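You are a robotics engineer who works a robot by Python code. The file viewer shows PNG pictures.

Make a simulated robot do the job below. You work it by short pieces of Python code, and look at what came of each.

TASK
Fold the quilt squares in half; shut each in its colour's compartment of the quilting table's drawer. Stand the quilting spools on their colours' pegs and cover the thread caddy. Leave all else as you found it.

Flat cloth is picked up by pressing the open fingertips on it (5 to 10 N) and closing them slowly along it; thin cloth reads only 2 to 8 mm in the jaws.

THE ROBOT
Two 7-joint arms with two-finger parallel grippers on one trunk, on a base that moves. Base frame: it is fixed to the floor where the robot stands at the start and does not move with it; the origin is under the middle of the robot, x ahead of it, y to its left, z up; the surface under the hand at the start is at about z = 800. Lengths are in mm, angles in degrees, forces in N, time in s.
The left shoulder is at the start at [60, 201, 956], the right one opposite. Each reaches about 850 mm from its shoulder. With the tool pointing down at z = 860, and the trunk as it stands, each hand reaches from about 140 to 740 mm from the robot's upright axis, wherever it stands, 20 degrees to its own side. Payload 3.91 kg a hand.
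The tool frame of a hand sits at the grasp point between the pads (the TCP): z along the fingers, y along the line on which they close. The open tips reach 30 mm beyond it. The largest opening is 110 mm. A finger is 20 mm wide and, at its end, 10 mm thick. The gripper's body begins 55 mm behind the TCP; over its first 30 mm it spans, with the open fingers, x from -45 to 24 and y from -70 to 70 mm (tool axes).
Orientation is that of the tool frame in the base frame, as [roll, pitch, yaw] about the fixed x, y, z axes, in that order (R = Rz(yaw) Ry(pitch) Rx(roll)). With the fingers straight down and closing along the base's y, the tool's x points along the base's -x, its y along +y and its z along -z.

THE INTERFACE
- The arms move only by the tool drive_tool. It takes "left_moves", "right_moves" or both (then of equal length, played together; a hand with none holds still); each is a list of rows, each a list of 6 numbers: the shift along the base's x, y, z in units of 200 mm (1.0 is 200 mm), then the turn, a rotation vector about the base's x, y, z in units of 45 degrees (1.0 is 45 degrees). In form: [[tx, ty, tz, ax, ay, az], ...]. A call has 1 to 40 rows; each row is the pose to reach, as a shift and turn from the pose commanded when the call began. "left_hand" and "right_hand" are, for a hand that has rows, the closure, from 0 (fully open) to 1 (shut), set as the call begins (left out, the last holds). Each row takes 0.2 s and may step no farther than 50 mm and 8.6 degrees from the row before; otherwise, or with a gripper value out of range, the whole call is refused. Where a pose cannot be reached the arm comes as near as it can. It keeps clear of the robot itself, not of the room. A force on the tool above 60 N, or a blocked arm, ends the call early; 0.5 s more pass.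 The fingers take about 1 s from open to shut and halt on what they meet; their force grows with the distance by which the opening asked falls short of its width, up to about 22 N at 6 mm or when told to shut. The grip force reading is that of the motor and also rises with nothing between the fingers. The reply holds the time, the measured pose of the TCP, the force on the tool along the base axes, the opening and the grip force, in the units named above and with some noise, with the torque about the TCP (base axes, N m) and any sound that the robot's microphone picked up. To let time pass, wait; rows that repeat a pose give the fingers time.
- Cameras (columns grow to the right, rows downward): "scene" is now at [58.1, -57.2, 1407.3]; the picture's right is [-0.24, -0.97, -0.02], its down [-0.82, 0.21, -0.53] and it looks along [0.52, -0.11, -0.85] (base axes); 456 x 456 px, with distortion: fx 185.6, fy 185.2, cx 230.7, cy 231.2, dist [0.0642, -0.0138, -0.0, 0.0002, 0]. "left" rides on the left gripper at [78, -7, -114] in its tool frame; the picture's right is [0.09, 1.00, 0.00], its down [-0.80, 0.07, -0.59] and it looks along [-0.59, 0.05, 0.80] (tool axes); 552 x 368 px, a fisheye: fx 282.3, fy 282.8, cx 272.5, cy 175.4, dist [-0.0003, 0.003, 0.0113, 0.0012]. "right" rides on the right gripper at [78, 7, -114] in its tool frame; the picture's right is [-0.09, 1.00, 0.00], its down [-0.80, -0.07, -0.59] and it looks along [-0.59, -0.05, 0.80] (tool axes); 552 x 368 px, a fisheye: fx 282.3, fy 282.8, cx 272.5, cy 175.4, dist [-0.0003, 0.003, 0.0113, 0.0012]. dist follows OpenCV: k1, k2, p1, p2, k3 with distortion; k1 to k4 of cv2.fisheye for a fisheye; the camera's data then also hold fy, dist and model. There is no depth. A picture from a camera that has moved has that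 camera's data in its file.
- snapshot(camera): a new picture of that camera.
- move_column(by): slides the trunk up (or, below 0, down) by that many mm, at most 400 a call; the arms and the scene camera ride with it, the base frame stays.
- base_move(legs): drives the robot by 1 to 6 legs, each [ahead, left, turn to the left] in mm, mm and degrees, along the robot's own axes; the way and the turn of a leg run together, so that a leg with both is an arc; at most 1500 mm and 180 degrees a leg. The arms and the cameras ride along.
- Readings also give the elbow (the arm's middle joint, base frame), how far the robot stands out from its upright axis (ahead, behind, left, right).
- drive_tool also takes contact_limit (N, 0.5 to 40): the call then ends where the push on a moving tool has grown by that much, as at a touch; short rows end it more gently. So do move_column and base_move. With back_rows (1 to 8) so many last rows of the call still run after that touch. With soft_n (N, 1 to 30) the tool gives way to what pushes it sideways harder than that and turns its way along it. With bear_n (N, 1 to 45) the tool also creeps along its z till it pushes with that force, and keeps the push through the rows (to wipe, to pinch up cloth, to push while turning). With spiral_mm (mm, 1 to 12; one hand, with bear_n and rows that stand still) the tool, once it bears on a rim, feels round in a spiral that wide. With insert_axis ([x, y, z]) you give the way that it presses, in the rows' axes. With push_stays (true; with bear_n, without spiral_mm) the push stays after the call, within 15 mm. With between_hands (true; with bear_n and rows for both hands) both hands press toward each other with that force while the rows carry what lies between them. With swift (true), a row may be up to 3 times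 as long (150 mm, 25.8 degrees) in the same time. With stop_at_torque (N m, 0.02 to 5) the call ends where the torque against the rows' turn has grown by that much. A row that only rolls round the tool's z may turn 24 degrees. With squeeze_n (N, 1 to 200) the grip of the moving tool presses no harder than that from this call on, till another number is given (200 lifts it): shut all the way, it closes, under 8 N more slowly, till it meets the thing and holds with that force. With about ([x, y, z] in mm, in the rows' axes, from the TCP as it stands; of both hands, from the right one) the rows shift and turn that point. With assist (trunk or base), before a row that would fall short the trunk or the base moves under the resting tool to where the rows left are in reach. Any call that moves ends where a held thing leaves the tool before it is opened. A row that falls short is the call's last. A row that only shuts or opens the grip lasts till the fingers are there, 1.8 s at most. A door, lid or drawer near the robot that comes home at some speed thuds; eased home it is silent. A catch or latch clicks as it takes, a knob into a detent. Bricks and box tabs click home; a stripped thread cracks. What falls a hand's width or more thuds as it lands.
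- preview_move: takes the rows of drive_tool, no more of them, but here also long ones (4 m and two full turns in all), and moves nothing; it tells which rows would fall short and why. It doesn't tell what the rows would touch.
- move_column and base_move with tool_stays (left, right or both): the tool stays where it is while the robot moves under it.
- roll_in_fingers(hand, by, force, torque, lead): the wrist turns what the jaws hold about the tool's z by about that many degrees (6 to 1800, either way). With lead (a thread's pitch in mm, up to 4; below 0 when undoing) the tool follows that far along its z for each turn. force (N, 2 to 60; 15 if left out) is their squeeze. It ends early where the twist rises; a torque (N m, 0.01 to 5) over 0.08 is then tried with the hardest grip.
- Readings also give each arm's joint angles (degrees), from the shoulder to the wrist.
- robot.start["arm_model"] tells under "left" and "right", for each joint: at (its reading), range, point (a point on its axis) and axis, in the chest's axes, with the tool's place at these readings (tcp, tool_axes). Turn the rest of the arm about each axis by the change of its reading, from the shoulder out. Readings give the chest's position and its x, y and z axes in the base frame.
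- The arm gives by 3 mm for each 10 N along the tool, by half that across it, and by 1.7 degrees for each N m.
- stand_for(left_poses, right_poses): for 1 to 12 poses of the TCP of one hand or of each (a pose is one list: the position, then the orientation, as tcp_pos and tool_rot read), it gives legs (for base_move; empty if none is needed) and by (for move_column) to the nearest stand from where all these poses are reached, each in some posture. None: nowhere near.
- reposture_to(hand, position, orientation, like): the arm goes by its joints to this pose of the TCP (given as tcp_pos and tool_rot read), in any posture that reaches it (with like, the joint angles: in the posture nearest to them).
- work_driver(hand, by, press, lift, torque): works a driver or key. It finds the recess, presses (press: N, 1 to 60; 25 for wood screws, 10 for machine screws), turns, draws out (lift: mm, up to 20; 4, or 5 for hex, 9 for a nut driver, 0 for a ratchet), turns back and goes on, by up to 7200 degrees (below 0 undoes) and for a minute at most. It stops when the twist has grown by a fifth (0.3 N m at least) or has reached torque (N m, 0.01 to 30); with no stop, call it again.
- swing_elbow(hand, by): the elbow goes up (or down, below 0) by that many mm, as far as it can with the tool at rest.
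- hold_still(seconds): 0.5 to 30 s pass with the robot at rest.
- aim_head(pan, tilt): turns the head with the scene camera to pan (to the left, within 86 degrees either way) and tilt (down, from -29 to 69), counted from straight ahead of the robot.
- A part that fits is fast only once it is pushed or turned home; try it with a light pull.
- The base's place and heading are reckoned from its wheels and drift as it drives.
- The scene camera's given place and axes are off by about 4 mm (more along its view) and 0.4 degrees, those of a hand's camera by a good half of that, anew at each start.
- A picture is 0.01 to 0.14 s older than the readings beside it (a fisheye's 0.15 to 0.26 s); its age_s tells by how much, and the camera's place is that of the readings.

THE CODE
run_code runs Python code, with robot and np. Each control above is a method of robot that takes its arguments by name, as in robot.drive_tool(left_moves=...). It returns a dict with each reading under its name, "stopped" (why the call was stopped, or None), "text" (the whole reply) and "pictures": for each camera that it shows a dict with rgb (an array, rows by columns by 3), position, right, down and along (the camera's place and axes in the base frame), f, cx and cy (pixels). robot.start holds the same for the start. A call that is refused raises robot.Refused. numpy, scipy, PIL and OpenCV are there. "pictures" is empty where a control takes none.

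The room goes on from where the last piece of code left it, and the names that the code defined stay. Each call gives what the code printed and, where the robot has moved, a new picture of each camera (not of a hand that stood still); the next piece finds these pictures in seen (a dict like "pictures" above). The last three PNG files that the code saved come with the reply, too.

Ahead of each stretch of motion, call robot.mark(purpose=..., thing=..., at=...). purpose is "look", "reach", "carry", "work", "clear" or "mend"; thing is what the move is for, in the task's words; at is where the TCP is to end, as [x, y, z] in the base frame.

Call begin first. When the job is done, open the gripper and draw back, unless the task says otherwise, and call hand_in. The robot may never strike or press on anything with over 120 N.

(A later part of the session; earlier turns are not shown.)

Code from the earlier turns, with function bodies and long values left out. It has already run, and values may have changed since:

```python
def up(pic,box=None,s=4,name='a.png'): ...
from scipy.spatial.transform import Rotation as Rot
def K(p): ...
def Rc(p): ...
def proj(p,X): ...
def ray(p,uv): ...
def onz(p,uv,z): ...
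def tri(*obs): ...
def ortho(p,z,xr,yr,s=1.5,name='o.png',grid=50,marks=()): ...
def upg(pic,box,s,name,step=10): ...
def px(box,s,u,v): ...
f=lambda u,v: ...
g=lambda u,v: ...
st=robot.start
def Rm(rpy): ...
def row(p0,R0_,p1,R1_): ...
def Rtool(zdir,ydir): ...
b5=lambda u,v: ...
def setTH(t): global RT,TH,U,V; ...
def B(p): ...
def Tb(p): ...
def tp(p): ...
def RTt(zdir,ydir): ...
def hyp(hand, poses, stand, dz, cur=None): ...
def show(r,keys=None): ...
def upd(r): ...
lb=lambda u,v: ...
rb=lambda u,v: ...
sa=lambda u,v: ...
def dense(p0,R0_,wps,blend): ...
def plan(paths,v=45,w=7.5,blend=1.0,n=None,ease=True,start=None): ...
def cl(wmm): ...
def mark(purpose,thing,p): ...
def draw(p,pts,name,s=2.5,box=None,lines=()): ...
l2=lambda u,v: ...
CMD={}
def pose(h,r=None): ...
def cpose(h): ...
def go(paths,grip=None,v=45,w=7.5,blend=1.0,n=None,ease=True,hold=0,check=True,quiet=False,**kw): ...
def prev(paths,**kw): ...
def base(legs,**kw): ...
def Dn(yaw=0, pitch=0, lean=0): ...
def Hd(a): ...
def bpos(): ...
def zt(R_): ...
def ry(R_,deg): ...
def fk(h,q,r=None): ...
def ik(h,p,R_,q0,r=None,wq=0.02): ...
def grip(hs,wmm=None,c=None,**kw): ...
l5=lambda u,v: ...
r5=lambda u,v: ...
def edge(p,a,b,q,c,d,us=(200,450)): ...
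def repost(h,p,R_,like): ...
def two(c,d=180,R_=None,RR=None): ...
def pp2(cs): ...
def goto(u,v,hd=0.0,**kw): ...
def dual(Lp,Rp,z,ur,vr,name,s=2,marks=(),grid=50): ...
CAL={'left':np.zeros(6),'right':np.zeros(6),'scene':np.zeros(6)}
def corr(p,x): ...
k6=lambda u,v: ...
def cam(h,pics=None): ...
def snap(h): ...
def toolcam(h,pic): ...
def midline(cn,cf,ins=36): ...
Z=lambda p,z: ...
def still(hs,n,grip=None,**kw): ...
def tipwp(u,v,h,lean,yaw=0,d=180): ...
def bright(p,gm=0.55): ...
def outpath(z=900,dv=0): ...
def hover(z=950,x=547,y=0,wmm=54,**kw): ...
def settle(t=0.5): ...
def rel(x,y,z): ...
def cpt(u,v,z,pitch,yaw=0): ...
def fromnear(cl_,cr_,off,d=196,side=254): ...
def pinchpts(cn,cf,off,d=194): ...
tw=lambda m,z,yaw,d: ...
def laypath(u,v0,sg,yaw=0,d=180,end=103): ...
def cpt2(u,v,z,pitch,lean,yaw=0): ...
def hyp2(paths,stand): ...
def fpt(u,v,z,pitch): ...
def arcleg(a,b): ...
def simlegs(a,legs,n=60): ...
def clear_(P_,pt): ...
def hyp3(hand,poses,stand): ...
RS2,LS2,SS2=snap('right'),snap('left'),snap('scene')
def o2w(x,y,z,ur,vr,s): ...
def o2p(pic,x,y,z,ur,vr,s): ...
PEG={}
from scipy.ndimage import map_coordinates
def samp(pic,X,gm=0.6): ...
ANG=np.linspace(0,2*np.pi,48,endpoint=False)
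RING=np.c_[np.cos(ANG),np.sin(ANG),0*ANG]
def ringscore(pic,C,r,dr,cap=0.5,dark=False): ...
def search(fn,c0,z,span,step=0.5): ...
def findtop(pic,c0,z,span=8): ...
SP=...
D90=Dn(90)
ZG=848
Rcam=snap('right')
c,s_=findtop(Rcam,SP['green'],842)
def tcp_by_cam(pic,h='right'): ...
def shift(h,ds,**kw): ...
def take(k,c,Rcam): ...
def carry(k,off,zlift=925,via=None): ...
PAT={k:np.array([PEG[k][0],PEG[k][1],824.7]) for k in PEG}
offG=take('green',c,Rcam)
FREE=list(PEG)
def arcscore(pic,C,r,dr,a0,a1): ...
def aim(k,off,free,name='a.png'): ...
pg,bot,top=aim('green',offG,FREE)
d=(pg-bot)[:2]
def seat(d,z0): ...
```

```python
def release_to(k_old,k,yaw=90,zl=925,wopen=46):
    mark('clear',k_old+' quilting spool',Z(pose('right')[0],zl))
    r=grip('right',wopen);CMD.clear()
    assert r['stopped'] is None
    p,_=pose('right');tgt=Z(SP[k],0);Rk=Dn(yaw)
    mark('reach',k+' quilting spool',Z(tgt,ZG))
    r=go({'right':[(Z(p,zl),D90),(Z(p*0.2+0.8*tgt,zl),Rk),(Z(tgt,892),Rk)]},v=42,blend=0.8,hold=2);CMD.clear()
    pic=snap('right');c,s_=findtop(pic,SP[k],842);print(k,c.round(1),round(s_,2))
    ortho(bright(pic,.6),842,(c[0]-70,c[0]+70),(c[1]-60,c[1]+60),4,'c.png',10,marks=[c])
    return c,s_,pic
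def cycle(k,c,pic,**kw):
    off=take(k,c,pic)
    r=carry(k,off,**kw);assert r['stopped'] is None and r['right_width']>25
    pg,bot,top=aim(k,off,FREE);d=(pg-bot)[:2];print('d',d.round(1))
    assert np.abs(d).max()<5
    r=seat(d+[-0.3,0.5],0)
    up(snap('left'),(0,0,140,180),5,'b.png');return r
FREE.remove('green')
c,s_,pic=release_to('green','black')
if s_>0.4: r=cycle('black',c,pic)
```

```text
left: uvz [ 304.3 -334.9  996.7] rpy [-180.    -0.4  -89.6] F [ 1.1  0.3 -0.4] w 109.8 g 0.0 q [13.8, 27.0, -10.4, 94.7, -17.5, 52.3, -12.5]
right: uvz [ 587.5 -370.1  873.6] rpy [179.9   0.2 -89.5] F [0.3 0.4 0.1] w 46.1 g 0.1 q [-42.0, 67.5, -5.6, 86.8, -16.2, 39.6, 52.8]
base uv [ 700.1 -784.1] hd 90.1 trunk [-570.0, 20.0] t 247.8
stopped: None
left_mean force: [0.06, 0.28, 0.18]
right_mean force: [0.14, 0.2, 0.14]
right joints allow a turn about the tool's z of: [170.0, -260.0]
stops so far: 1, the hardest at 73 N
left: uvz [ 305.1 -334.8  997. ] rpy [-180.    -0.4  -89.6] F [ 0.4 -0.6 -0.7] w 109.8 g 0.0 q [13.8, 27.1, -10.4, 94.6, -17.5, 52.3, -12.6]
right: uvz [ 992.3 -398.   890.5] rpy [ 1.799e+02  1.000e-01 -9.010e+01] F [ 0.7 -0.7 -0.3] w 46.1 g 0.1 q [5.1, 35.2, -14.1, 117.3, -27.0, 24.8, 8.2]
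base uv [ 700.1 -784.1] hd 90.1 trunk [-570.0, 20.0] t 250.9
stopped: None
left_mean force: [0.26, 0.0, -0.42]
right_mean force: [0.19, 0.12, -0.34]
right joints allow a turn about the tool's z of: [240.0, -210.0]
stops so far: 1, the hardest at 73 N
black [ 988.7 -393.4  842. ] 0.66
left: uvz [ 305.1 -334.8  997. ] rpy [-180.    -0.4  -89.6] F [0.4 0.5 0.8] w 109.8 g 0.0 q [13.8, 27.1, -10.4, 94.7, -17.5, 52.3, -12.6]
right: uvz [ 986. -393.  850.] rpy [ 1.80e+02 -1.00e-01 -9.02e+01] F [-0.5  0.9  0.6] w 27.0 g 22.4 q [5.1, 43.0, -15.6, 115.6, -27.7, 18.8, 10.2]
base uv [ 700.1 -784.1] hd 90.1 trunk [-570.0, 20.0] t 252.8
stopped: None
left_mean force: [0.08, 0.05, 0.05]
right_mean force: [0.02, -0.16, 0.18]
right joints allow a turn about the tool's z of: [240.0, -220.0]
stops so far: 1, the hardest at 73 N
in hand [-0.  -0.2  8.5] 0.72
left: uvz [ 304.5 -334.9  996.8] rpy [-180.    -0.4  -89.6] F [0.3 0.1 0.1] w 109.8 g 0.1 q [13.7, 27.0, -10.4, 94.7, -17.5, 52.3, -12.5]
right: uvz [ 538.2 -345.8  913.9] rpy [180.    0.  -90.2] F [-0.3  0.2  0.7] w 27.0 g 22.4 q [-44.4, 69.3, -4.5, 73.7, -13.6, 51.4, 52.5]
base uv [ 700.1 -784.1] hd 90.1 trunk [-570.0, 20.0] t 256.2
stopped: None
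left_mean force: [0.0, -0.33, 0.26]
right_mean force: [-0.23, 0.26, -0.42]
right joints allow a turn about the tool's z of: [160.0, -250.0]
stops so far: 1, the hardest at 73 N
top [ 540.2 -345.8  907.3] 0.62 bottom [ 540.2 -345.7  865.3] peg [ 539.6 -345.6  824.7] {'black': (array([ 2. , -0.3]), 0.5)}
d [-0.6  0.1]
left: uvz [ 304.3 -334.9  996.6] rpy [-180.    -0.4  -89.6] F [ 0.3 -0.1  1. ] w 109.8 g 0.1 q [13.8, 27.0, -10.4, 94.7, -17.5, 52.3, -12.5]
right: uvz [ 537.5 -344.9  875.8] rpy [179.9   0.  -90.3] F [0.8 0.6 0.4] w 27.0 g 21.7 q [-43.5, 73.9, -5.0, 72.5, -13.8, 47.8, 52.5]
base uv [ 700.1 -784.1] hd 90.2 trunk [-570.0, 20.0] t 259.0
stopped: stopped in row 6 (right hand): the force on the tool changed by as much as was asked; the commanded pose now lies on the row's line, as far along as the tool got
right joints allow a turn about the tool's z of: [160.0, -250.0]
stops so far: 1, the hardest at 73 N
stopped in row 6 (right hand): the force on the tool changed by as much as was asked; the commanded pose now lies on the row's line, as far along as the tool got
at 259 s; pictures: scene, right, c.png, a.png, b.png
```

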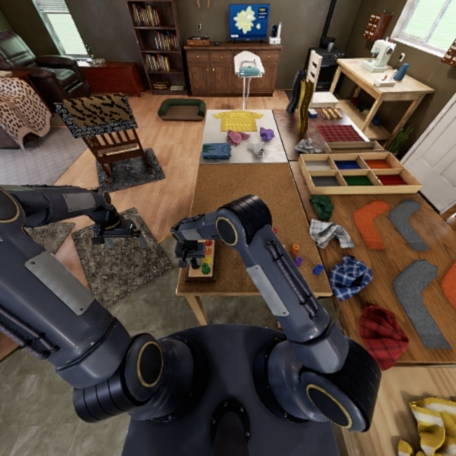

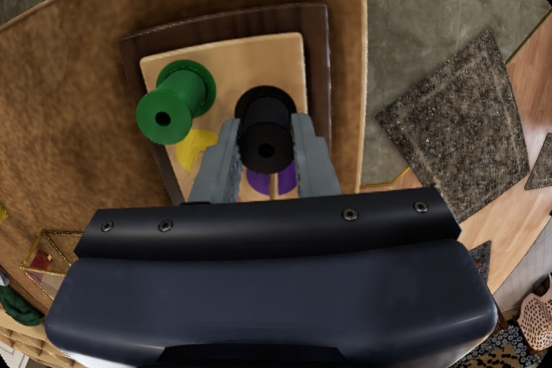

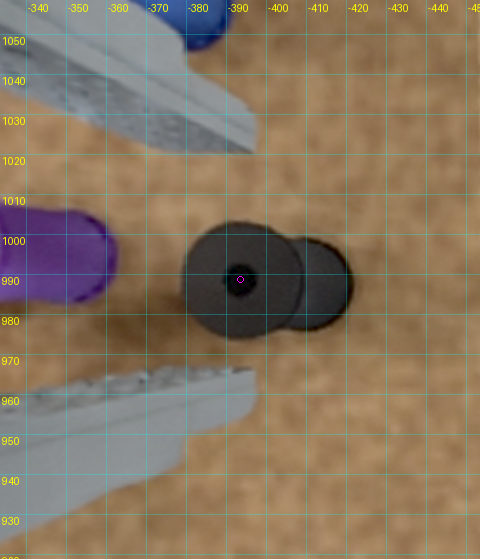

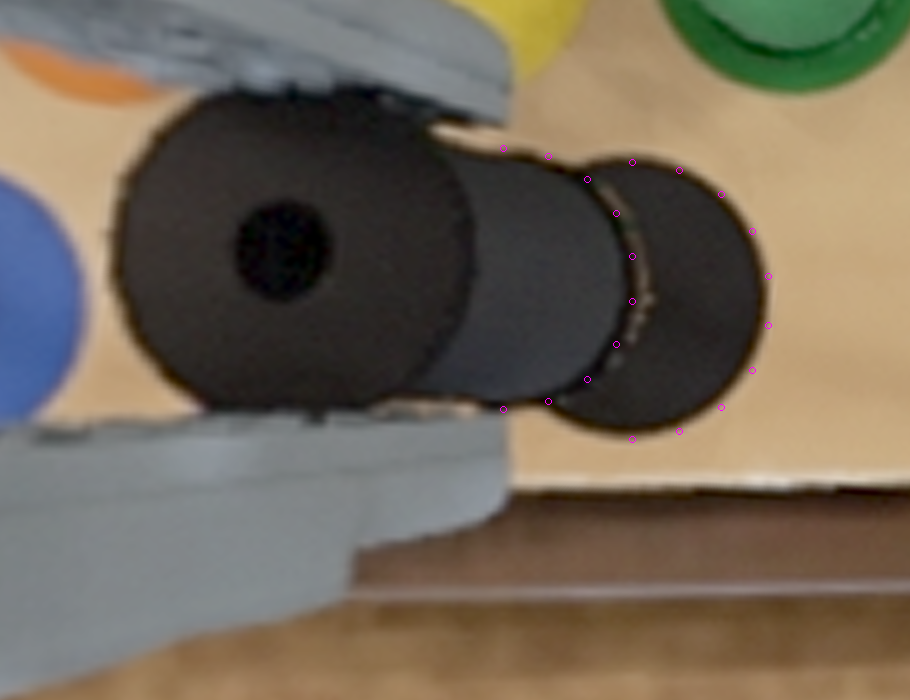

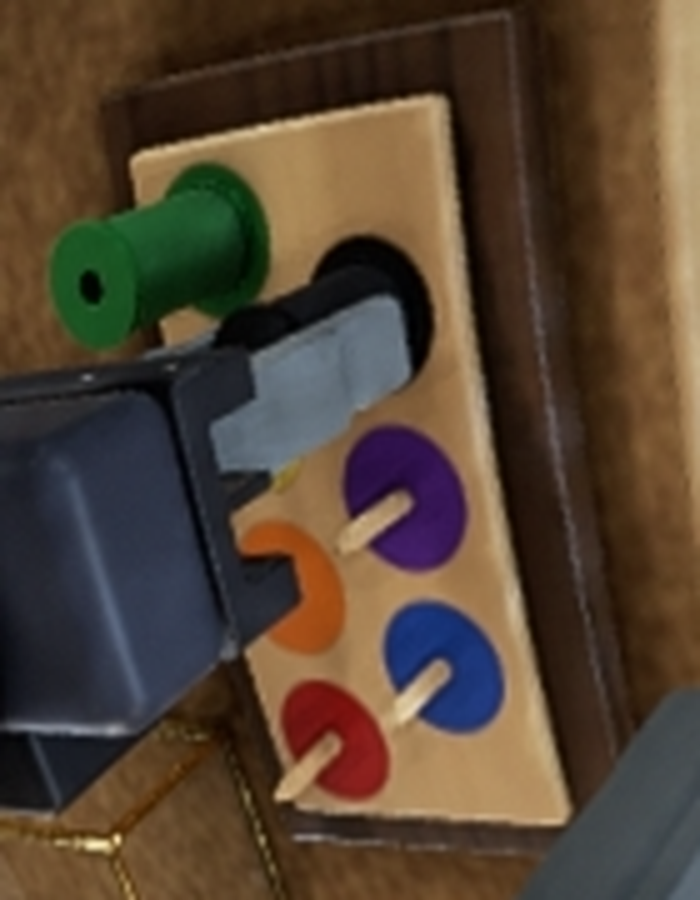

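```python
def show(r,keys=None,hs=('right',)):
    o=[]
    for h in hs:
        Rr=RT.inv()*Rm(r[h+'_tool_rot'])
        o.append(f"{h}: uvz {Tb(r[h+'_tcp_pos']).round(1)} rpy {Rr.as_euler('xyz',degrees=True).round(1)} F {Tb(r[h+'_contact_force']).round(1)} w {r[h+'_width']} g {r[h+'_grasp_force']} t {r.get('time_s')} stop: {r['stopped']}")
    for k in r:
        if k not in st and k not in ('pictures','text') and not any(s in k for s in ('mean force','joints allow','stops so far','stopped in')): o.append(f'{k}: {r[k]}')
    print('\n'.join(o))
FREE.remove('black')
c,s_,pic=release_to('black','blue')
if s_>0.4: r=cycle('blue',c,pic)
```

```text
right: uvz [ 536.9 -344.9  875.8] rpy [-180.     0.   -90.3] F [ 0.5  0.1 -0.3] w 46.2 g 0.1 t 259.7 stop: None
right: uvz [1079.6 -358.5  890.6] rpy [ 1.80e+02  1.00e-01 -8.97e+01] F [-0.2 -0.3  0.7] w 46.2 g 0.0 t 264.1 stop: None
blue [1076.1 -356.3  842. ] 1.15
right: uvz [1077.9 -355.3  846.2] rpy [-180.     0.   -89.7] F [ 0.   0.2 -0.3] w 27.9 g 21.7 t 266.1 stop: None
in hand [ 0.5 -0.3  5.2] 1.07
right: uvz [ 537.6 -249.3  917.6] rpy [179.8   0.2 -90.2] F [-0.6 -0.1  0.6] w 27.9 g 22.2 t 270.6 stop: None
top [ 538.2 -250.4  913.7] 1.0 bottom [ 538.1 -250.1  871.7] peg [ 539.6 -250.6  824.7] {'red': (array([ 3.3, -2. ]), 0.24), 'orange': (array([ 2.9, -1.3]), 0.26), 'blue': (array([ 2.4, -1.3]), 0.5), 'purple': (array([ 2.7, -1.3]), 0.35)}
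d [ 1.6 -0.5]
right: uvz [ 539.  -247.1  872.3] rpy [ 1.80e+02  1.00e-01 -9.02e+01] F [ 0.4 -0.7  0.9] w 27.9 g 22.2 t 273.7 stop: stopped in row 7 (right hand): the force on the tool changed by as much as was asked; the commanded pose now lies on the row's line, as far along as the tool got
at 274 s; pictures: scene, right, c.png, a.png, b.png
```

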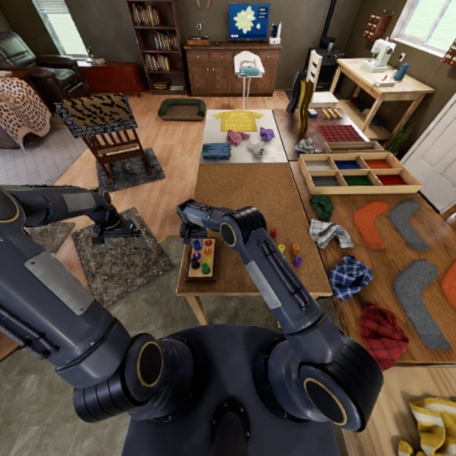

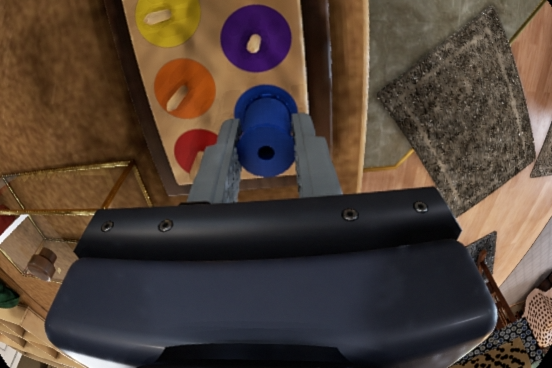

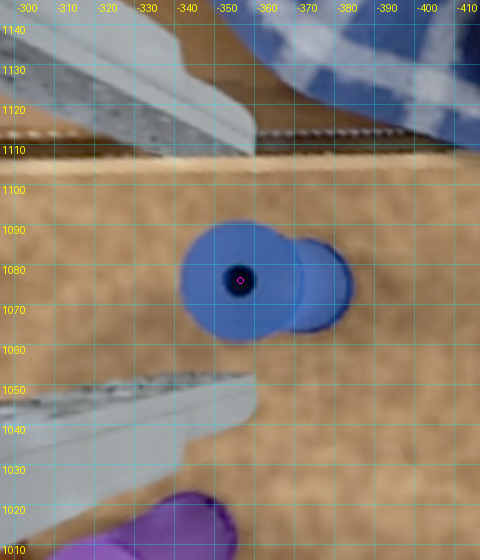

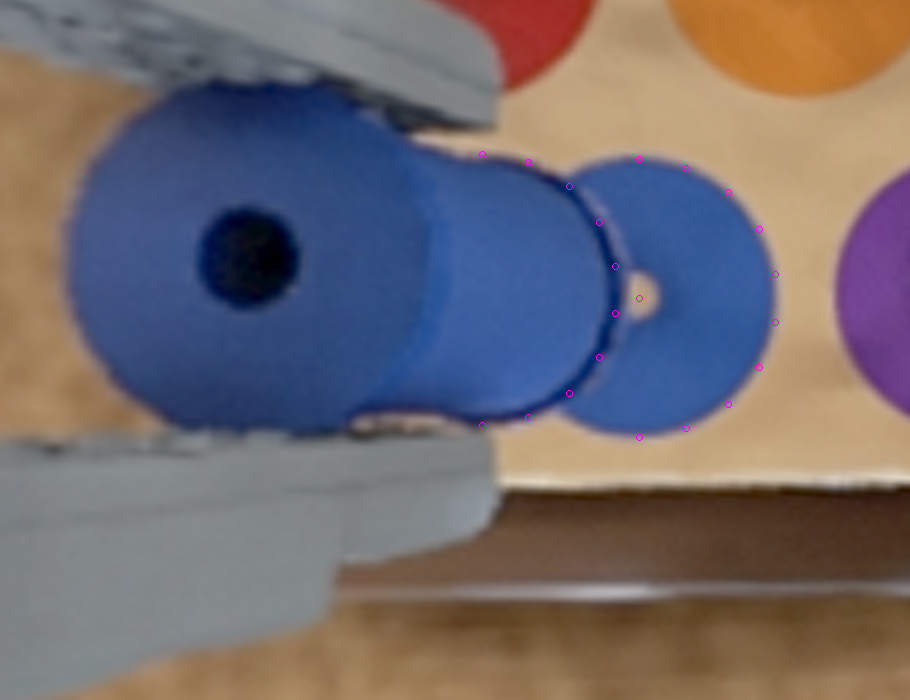

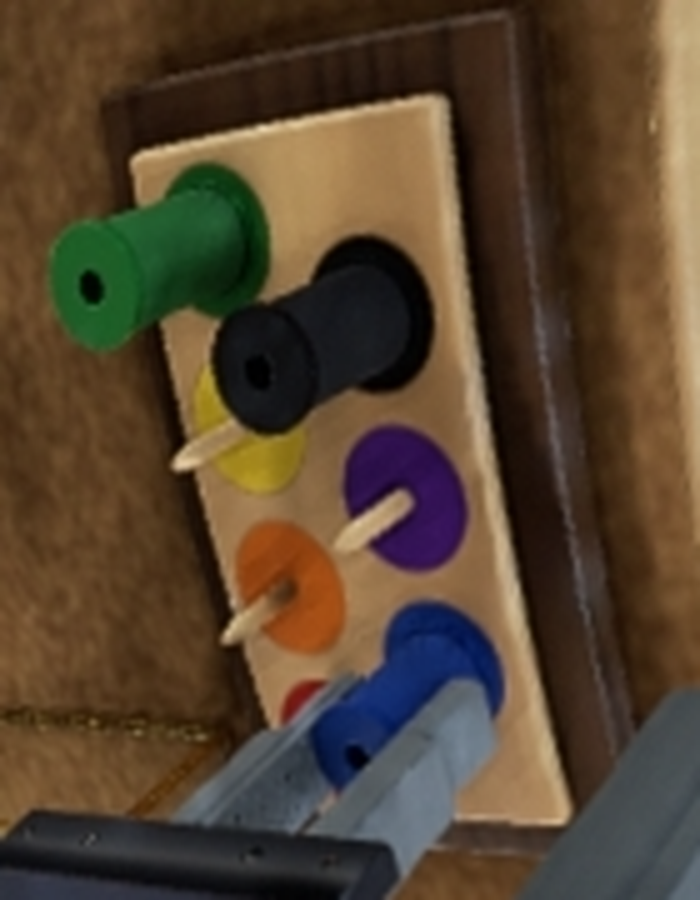

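```python
import inspect
print(pose('right'),pose('left'),bpos(),FREE,SP)
S=snap('scene');L=snap('left');R_=snap('right')
from PIL import Image
Image.fromarray(S['rgb']).resize((912,912),Image.LANCZOS).save('a.png')
Image.fromarray(L['rgb']).resize((1104,736),Image.LANCZOS).save('b.png')
Image.fromarray(R_['rgb']).resize((1104,736),Image.LANCZOS).save('c.png')
```

```text
(array([ 538.99948233, -247.10930384,  872.3       ]), Rotation.from_matrix(array([[-3.49064610e-03, -9.99993908e-01,  6.09233293e-06],
                            [-9.99992385e-01,  3.49065142e-03,  1.74531773e-03],
                            [-1.74532837e-03,  1.22731686e-16, -9.99998477e-01]]))) (array([ 304.8747328 , -334.68750694,  997.        ]), Rotation.from_matrix(array([[ 6.98109017e-03, -9.99975631e-01,  4.87379953e-05],
                            [-9.99951262e-01, -6.98126030e-03, -6.98109017e-03],
                            [ 6.98126030e-03, -1.21430643e-16, -9.99975631e-01]]))) [ 700.12977621 -784.06162798   90.1       ] ['red', 'orange', 'yellow', 'blue', 'purple'] {'green': (839.5, -334.5), 'orange': (1000, -253.6), 'purple': (999, -319.7), 'black': (990.3, -394.6), 'blue': (1078.6, -356.8), 'yellow': (930, -256), 'red': (914, -153)}
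at 274 s; pictures: a.png, b.png, c.png
```

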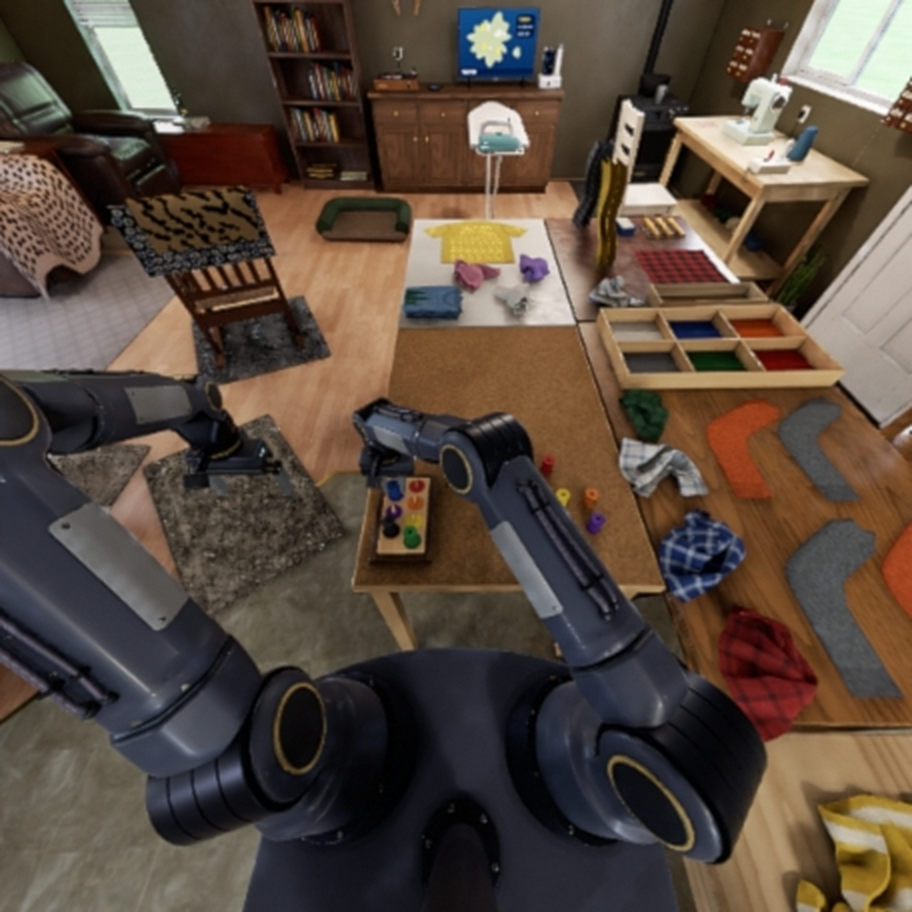

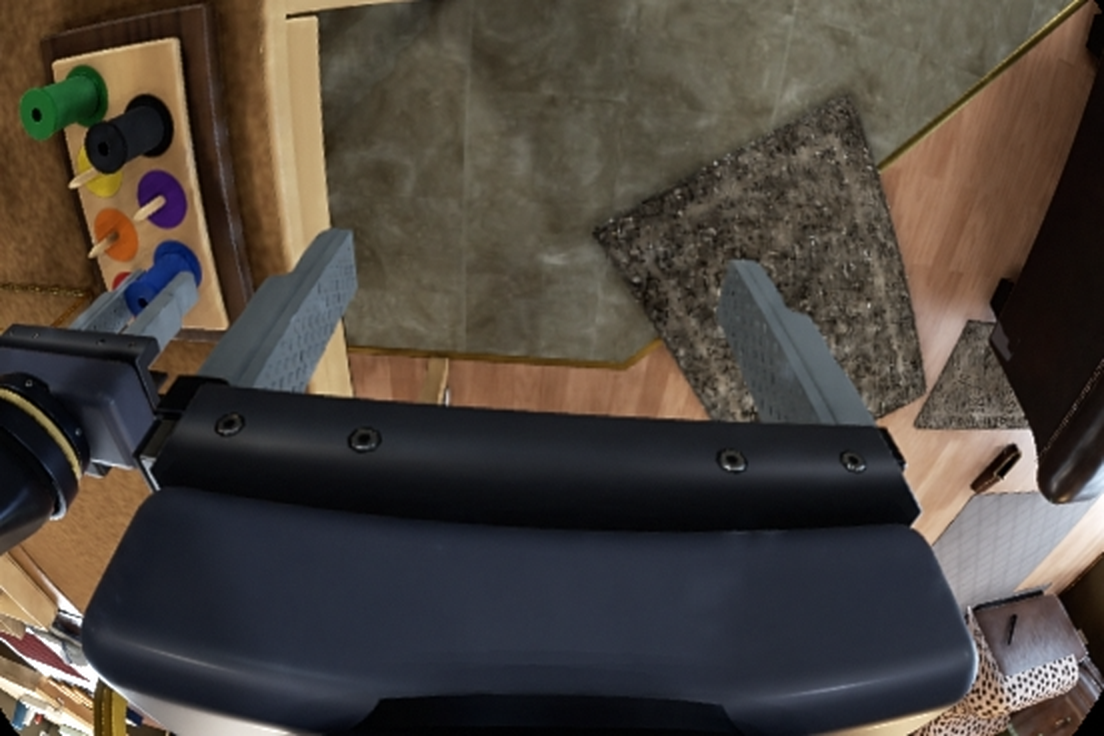

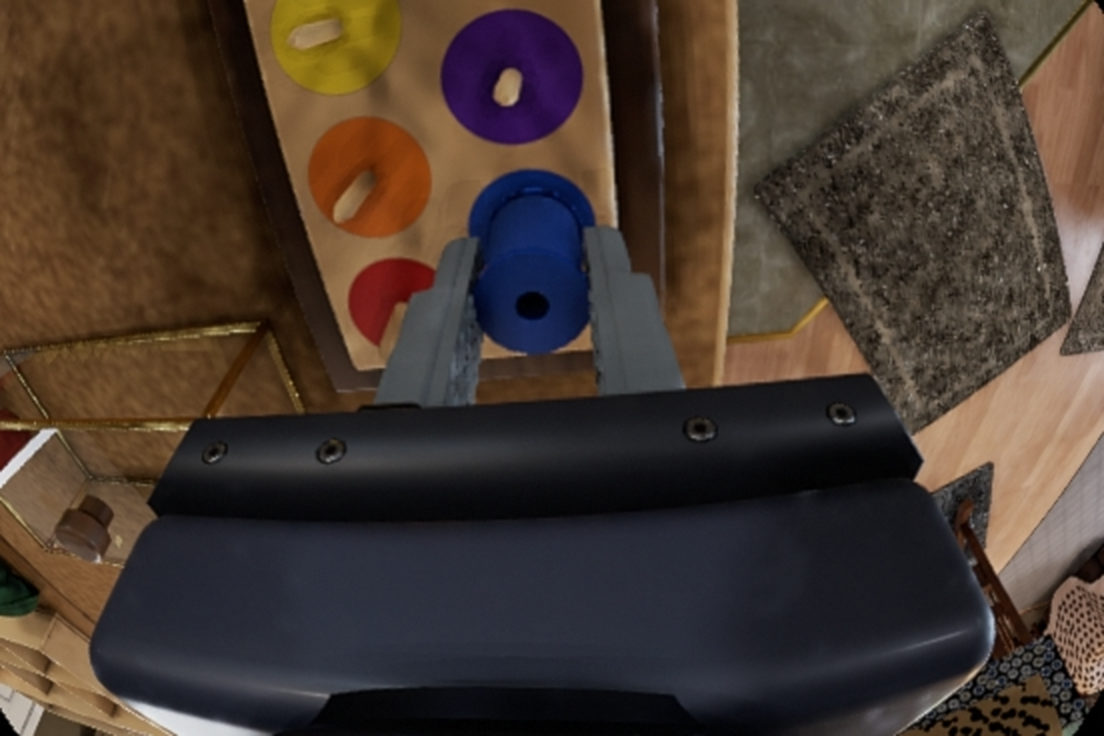

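```python
FREE.remove('blue')
c,s_,pic=release_to('blue','purple')
if s_>0.4: r=cycle('purple',c,pic)
print(pose('right')[0])
```

```text
right: uvz [ 539.  -247.1  872.3] rpy [180.    0.  -90.2] F [ 0.2 -0.4 -0.3] w 45.9 g 0.1 t 274.5 stop: None
right: uvz [1000.1 -320.9  888.6] rpy [180.    0.  -90.2] F [ 0.1 -0.3 -0.8] w 45.9 g 0.1 t 278.4 stop: None
purple [ 998.7 -321.2  842. ] 1.1
right: uvz [ 995.8 -319.9  847.8] rpy [ 1.799e+02  1.000e-01 -9.000e+01] F [-0.3  0.1 -0.5] w 27.1 g 21.7 t 280.8 stop: None
in hand [-0.6 -0.4  6.8] 1.08
right: uvz [ 535.3 -297.6  919.6] rpy [ 1.799e+02  1.000e-01 -9.000e+01] F [-0.4  1.1  0. ] w 27.1 g 21.9 t 284.9 stop: None
top [ 535.9 -297.3  912.4] 0.97 bottom [ 536.  -297.2  870.4] peg [ 539.5 -297.8  824.7] {'purple': (array([ 2. , -0.4]), 0.48)}
d [ 3.5 -0.7]
right: uvz [ 539.6 -297.9  873.4] rpy [ 1.799e+02  1.000e-01 -9.000e+01] F [0.4 0.7 0.8] w 26.5 g 21.7 t 288.0 stop: stopped in row 7 (right hand): the force on the tool changed by as much as was asked; the commanded pose now lies on the row's line, as far along as the tool got
[ 539.56282634 -297.86226083  873.4       ]
at 288 s; pictures: scene, right, c.png, a.png, b.png
```

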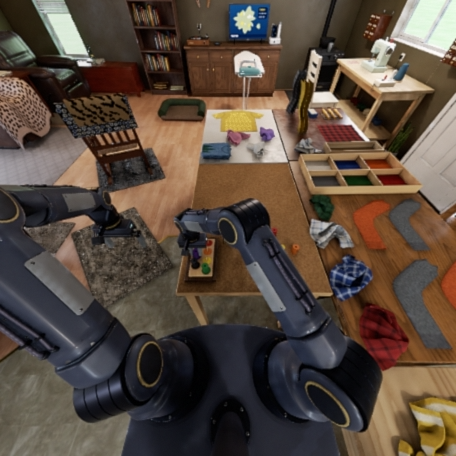

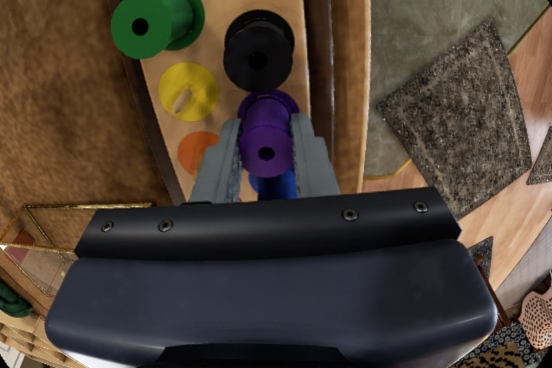

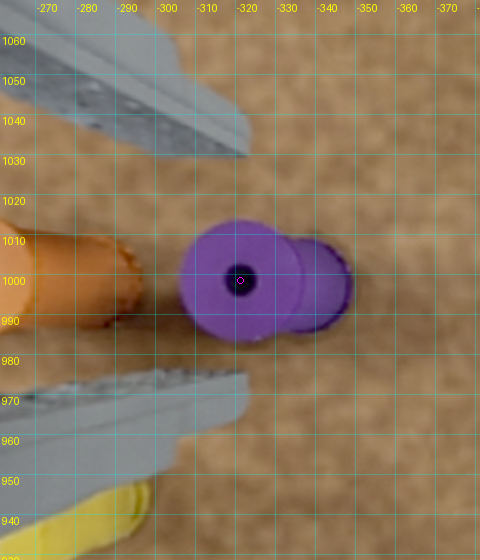

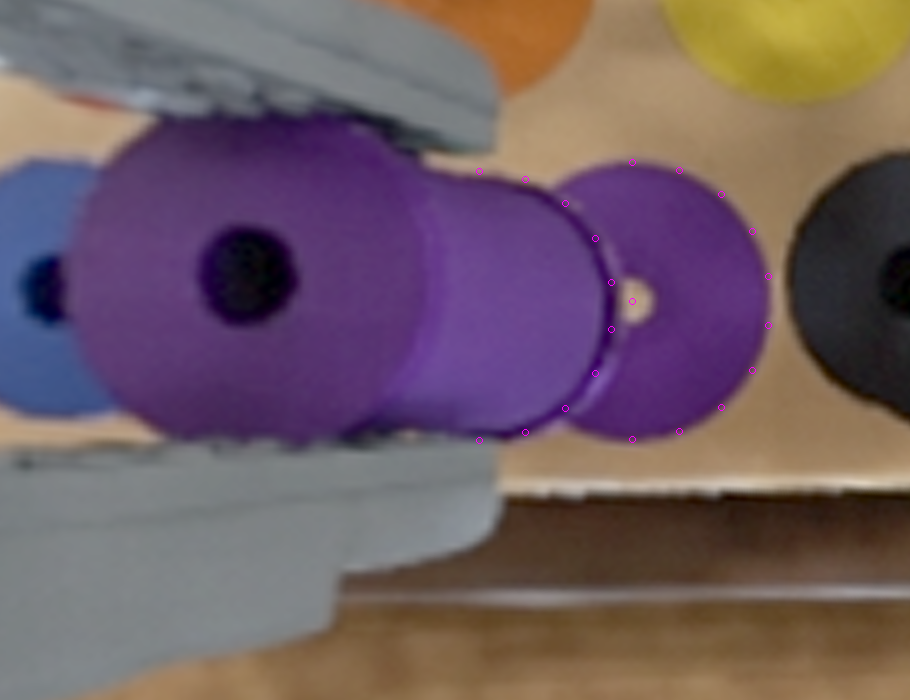

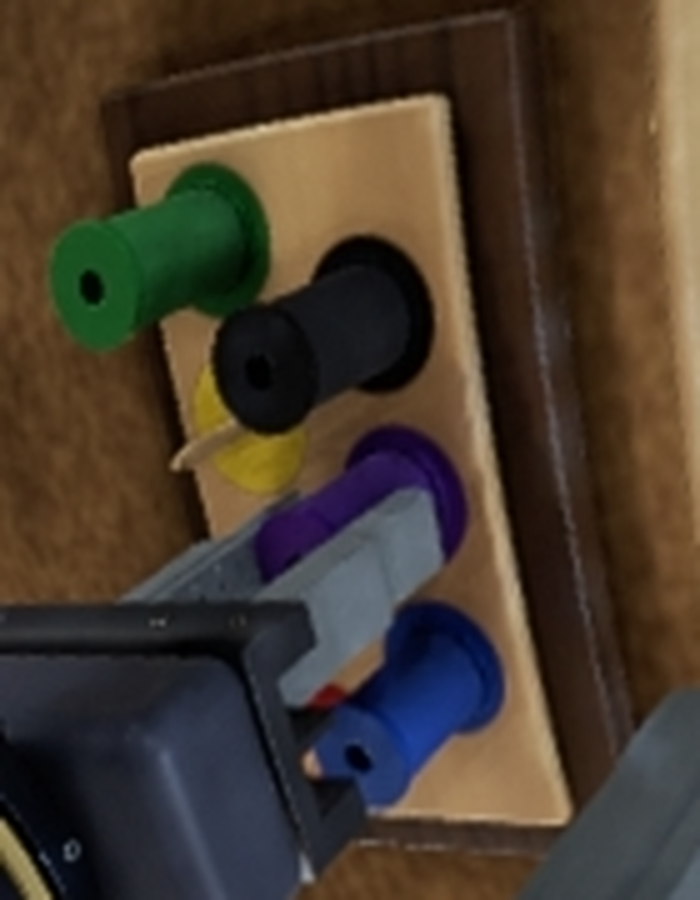

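```python
PP=pic
ortho(bright(S,.8),842,(850,1060),(-350,-90),4,'a.png',20,marks=[Z(SP[k],842) for k in('orange','yellow','red')])
ortho(bright(PP,.7),842,(850,1060),(-350,-90),4,'b.png',20,marks=[Z(SP[k],842) for k in('orange','yellow','red')])
ortho(bright(RS2,.7),842,(850,1060),(-350,-90),4,'c.png',20,marks=[Z(SP[k],842) for k in('orange','yellow','red')])
```

```text
at 288 s; pictures: a.png, b.png, c.png
```

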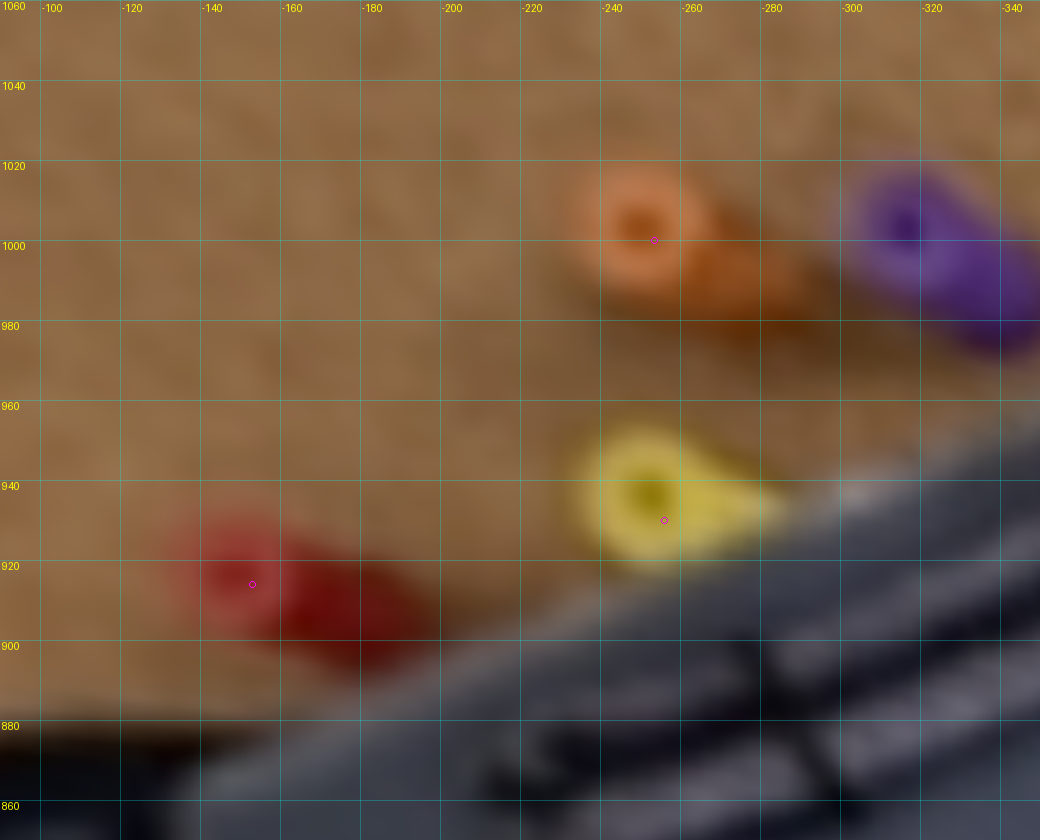

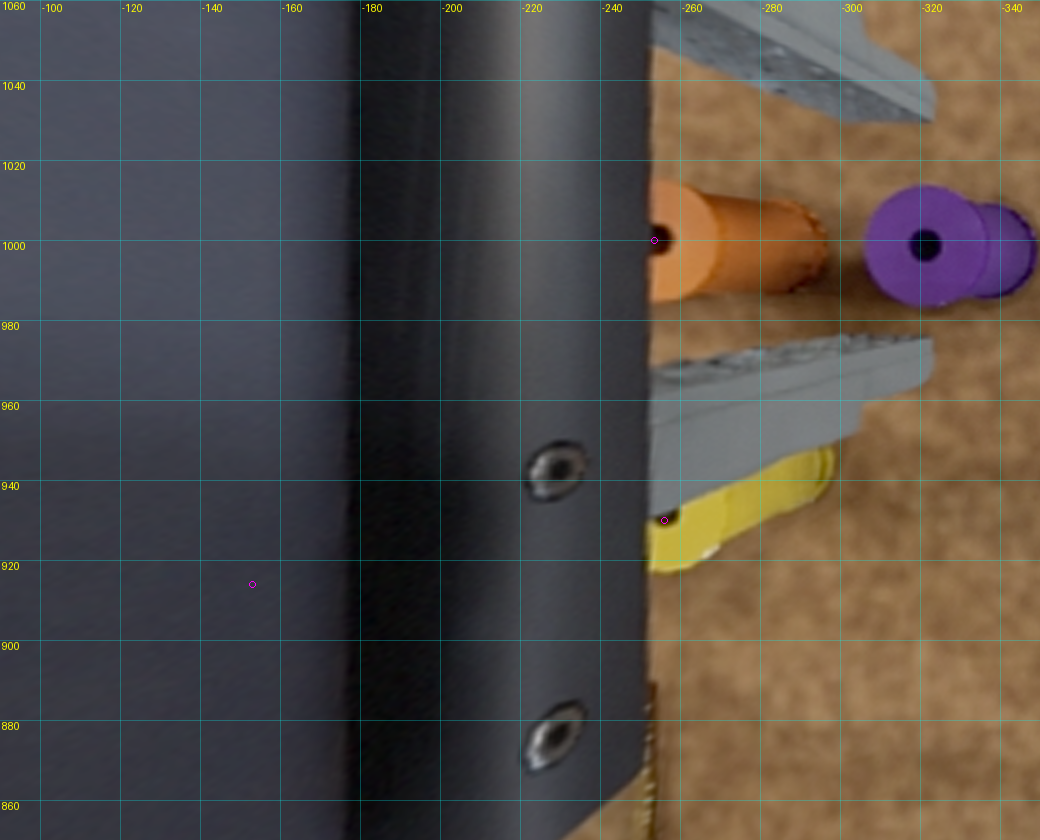

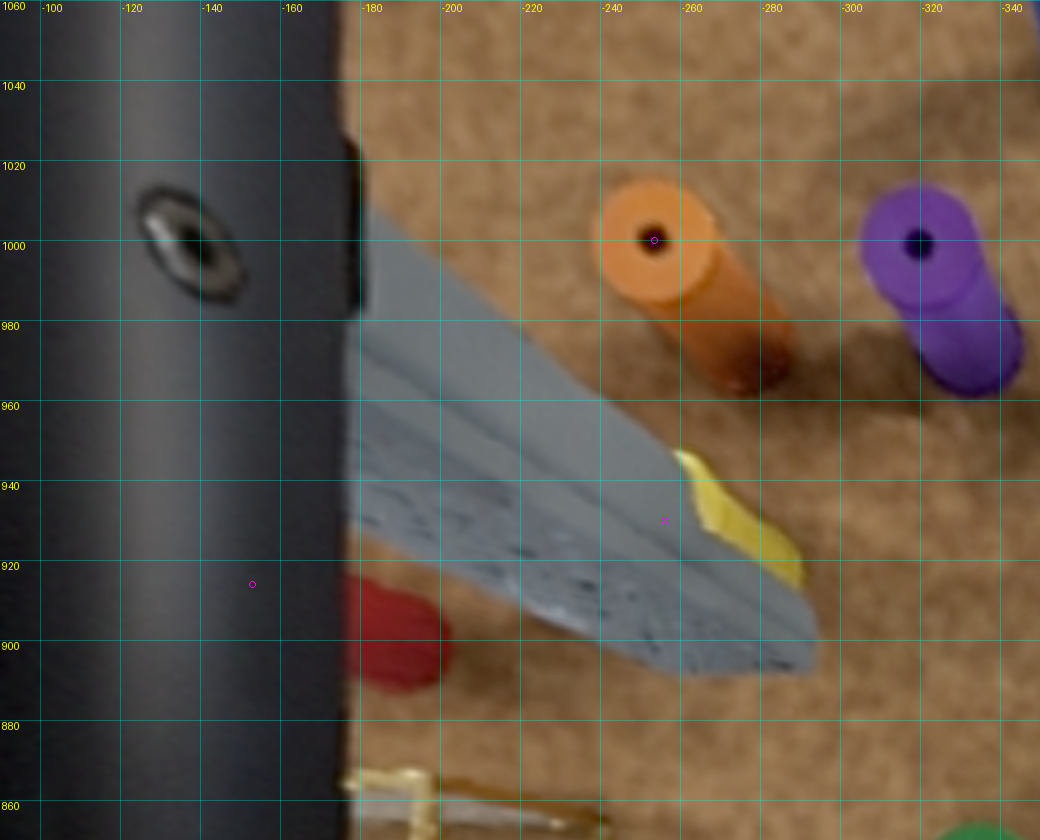

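```python
SP['yellow']=(932.5,-256);SP['red']=(912.7,-152.5);SP['orange']=(1000,-254)
FREE.remove('purple')
c,s_,pic=release_to('purple','orange',wopen=42);PO=pic
if s_>0.4: r=cycle('orange',c,pic)
print(pose('right')[0])
```

```text
right: uvz [ 539.6 -298.1  873.5] rpy [-1.8e+02  1.0e-01 -9.0e+01] F [-0.8 -0.   0.7] w 42.4 g 0.2 t 288.5 stop: None
right: uvz [ 997.9 -254.   894. ] rpy [ 1.799e+02  1.000e-01 -9.000e+01] F [0.7 0.7 0.1] w 42.4 g 0.0 t 292.4 stop: None
orange [ 996.7 -254.8  842. ] 1.14
right: uvz [ 998.4 -254.5  847.6] rpy [-179.9    0.   -90. ] F [-1.   0.2  0.6] w 28.1 g 22.0 t 294.6 stop: None
in hand [-2.2 -0.3  5.9] 1.12
right: uvz [ 586.5 -274.9  915.8] rpy [-179.9    0.   -90. ] F [0.4 0.2 0.8] w 28.1 g 21.6 t 298.5 stop: None
top [ 587.1 -272.6  910.5] 1.14 bottom [ 587.3 -272.6  868.5] peg [ 587.6 -273.3  824.7] {'orange': (array([ 2. , -0.7]), 0.27)}
d [ 0.3 -0.7]
right: uvz [ 587.6 -275.2  872.3] rpy [ 1.80e+02  1.00e-01 -8.99e+01] F [-0.7  1.8  0.5] w 28.1 g 22.4 t 300.9 stop: None
[ 587.64243155 -275.21559302  872.3       ]
at 301 s; pictures: scene, right, c.png, a.png, b.png
```

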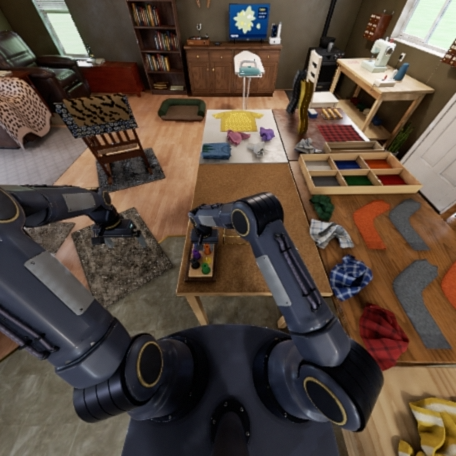

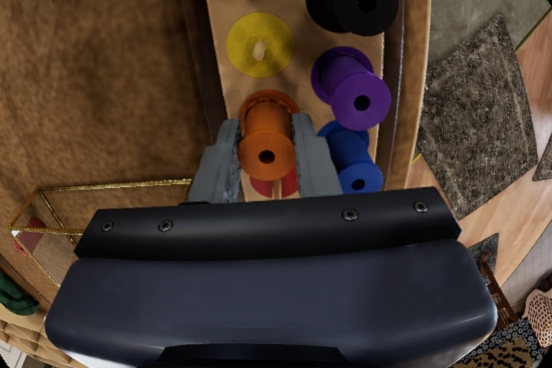

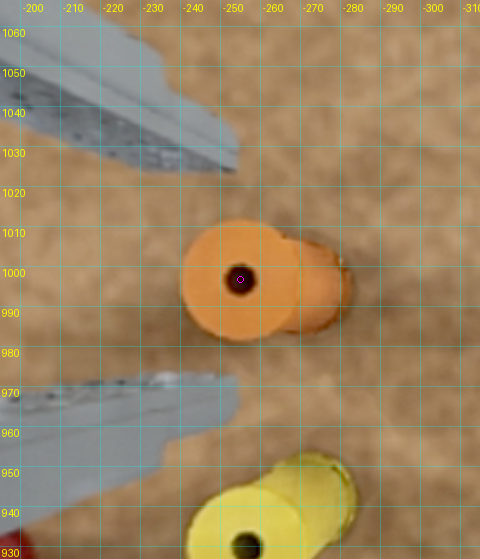

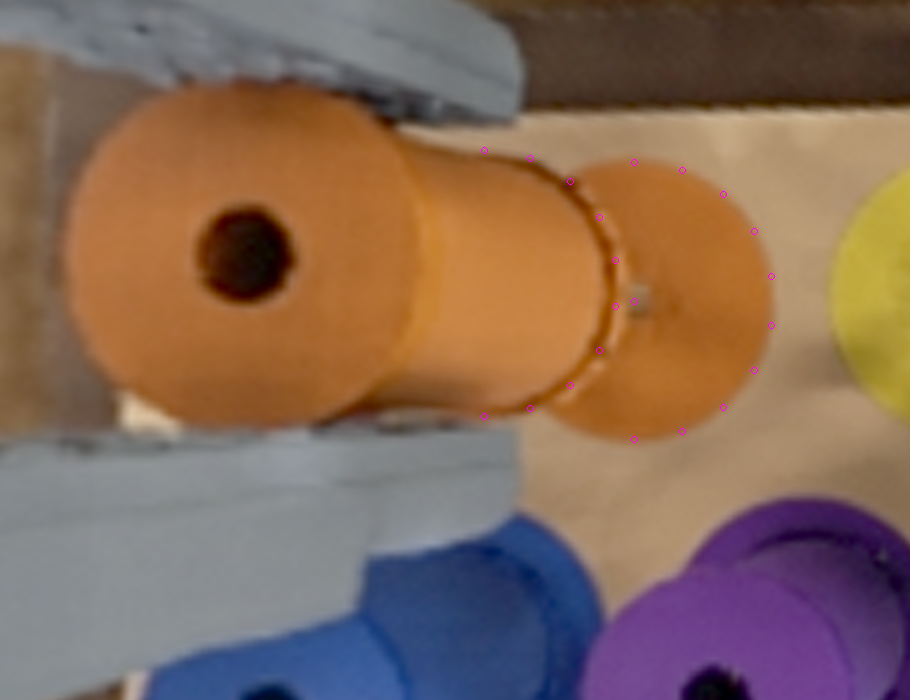

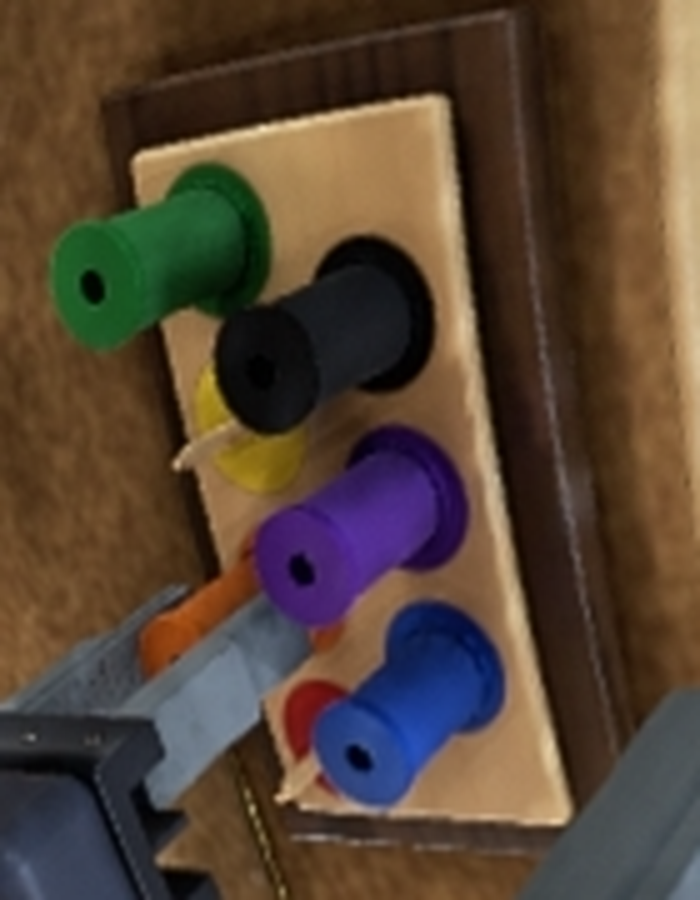

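```python
SP['yellow']=(931,-256.3)
RO=snap('right')
FREE.remove('orange')
c,s_,pic=release_to('orange','yellow',wopen=41);PY=pic
if s_>0.4: r=cycle('yellow',c,pic)
print(pose('right')[0])
```

```text
right: uvz [ 587.5 -276.2  872.1] rpy [-179.9   -0.   -89.9] F [-0.7 -0.   0.5] w 41.4 g 0.0 t 301.5 stop: None
right: uvz [ 932.3 -256.1  892.7] rpy [180.    0.  -89.9] F [1.  0.4 0. ] w 41.4 g 0.1 t 304.6 stop: None
yellow [ 932.3 -256.2  842. ] 1.19
right: uvz [ 931.5 -253.2  847.4] rpy [-179.9   -0.   -89.9] F [ 0.   0.  -0.2] w 26.7 g 22.3 t 306.4 stop: None
in hand [ 1.1 -0.1  5.4] 1.15
right: uvz [ 585.2 -323.3  915.9] rpy [179.8  -0.2 -90.1] F [-0.7  0.5 -0.3] w 26.7 g 22.2 t 310.0 stop: None
top [ 583.6 -324.2  911.5] 1.12 bottom [ 583.4 -324.2  869.5] peg [ 587.2 -320.7  824.7] {'yellow': (array([1.1, 0. ]), 0.16)}
d [3.7 3.5]
right: uvz [ 589.8 -319.3  872.7] rpy [179.8  -0.2 -90.1] F [-0.6 -0.4  0.6] w 26.7 g 22.3 t 313.1 stop: stopped in row 7 (right hand): the force on the tool changed by as much as was asked; the commanded pose now lies on the row's line, as far along as the tool got
[ 589.82784915 -319.30305099  872.7       ]
at 313 s; pictures: scene, right, c.png, a.png, b.png
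```

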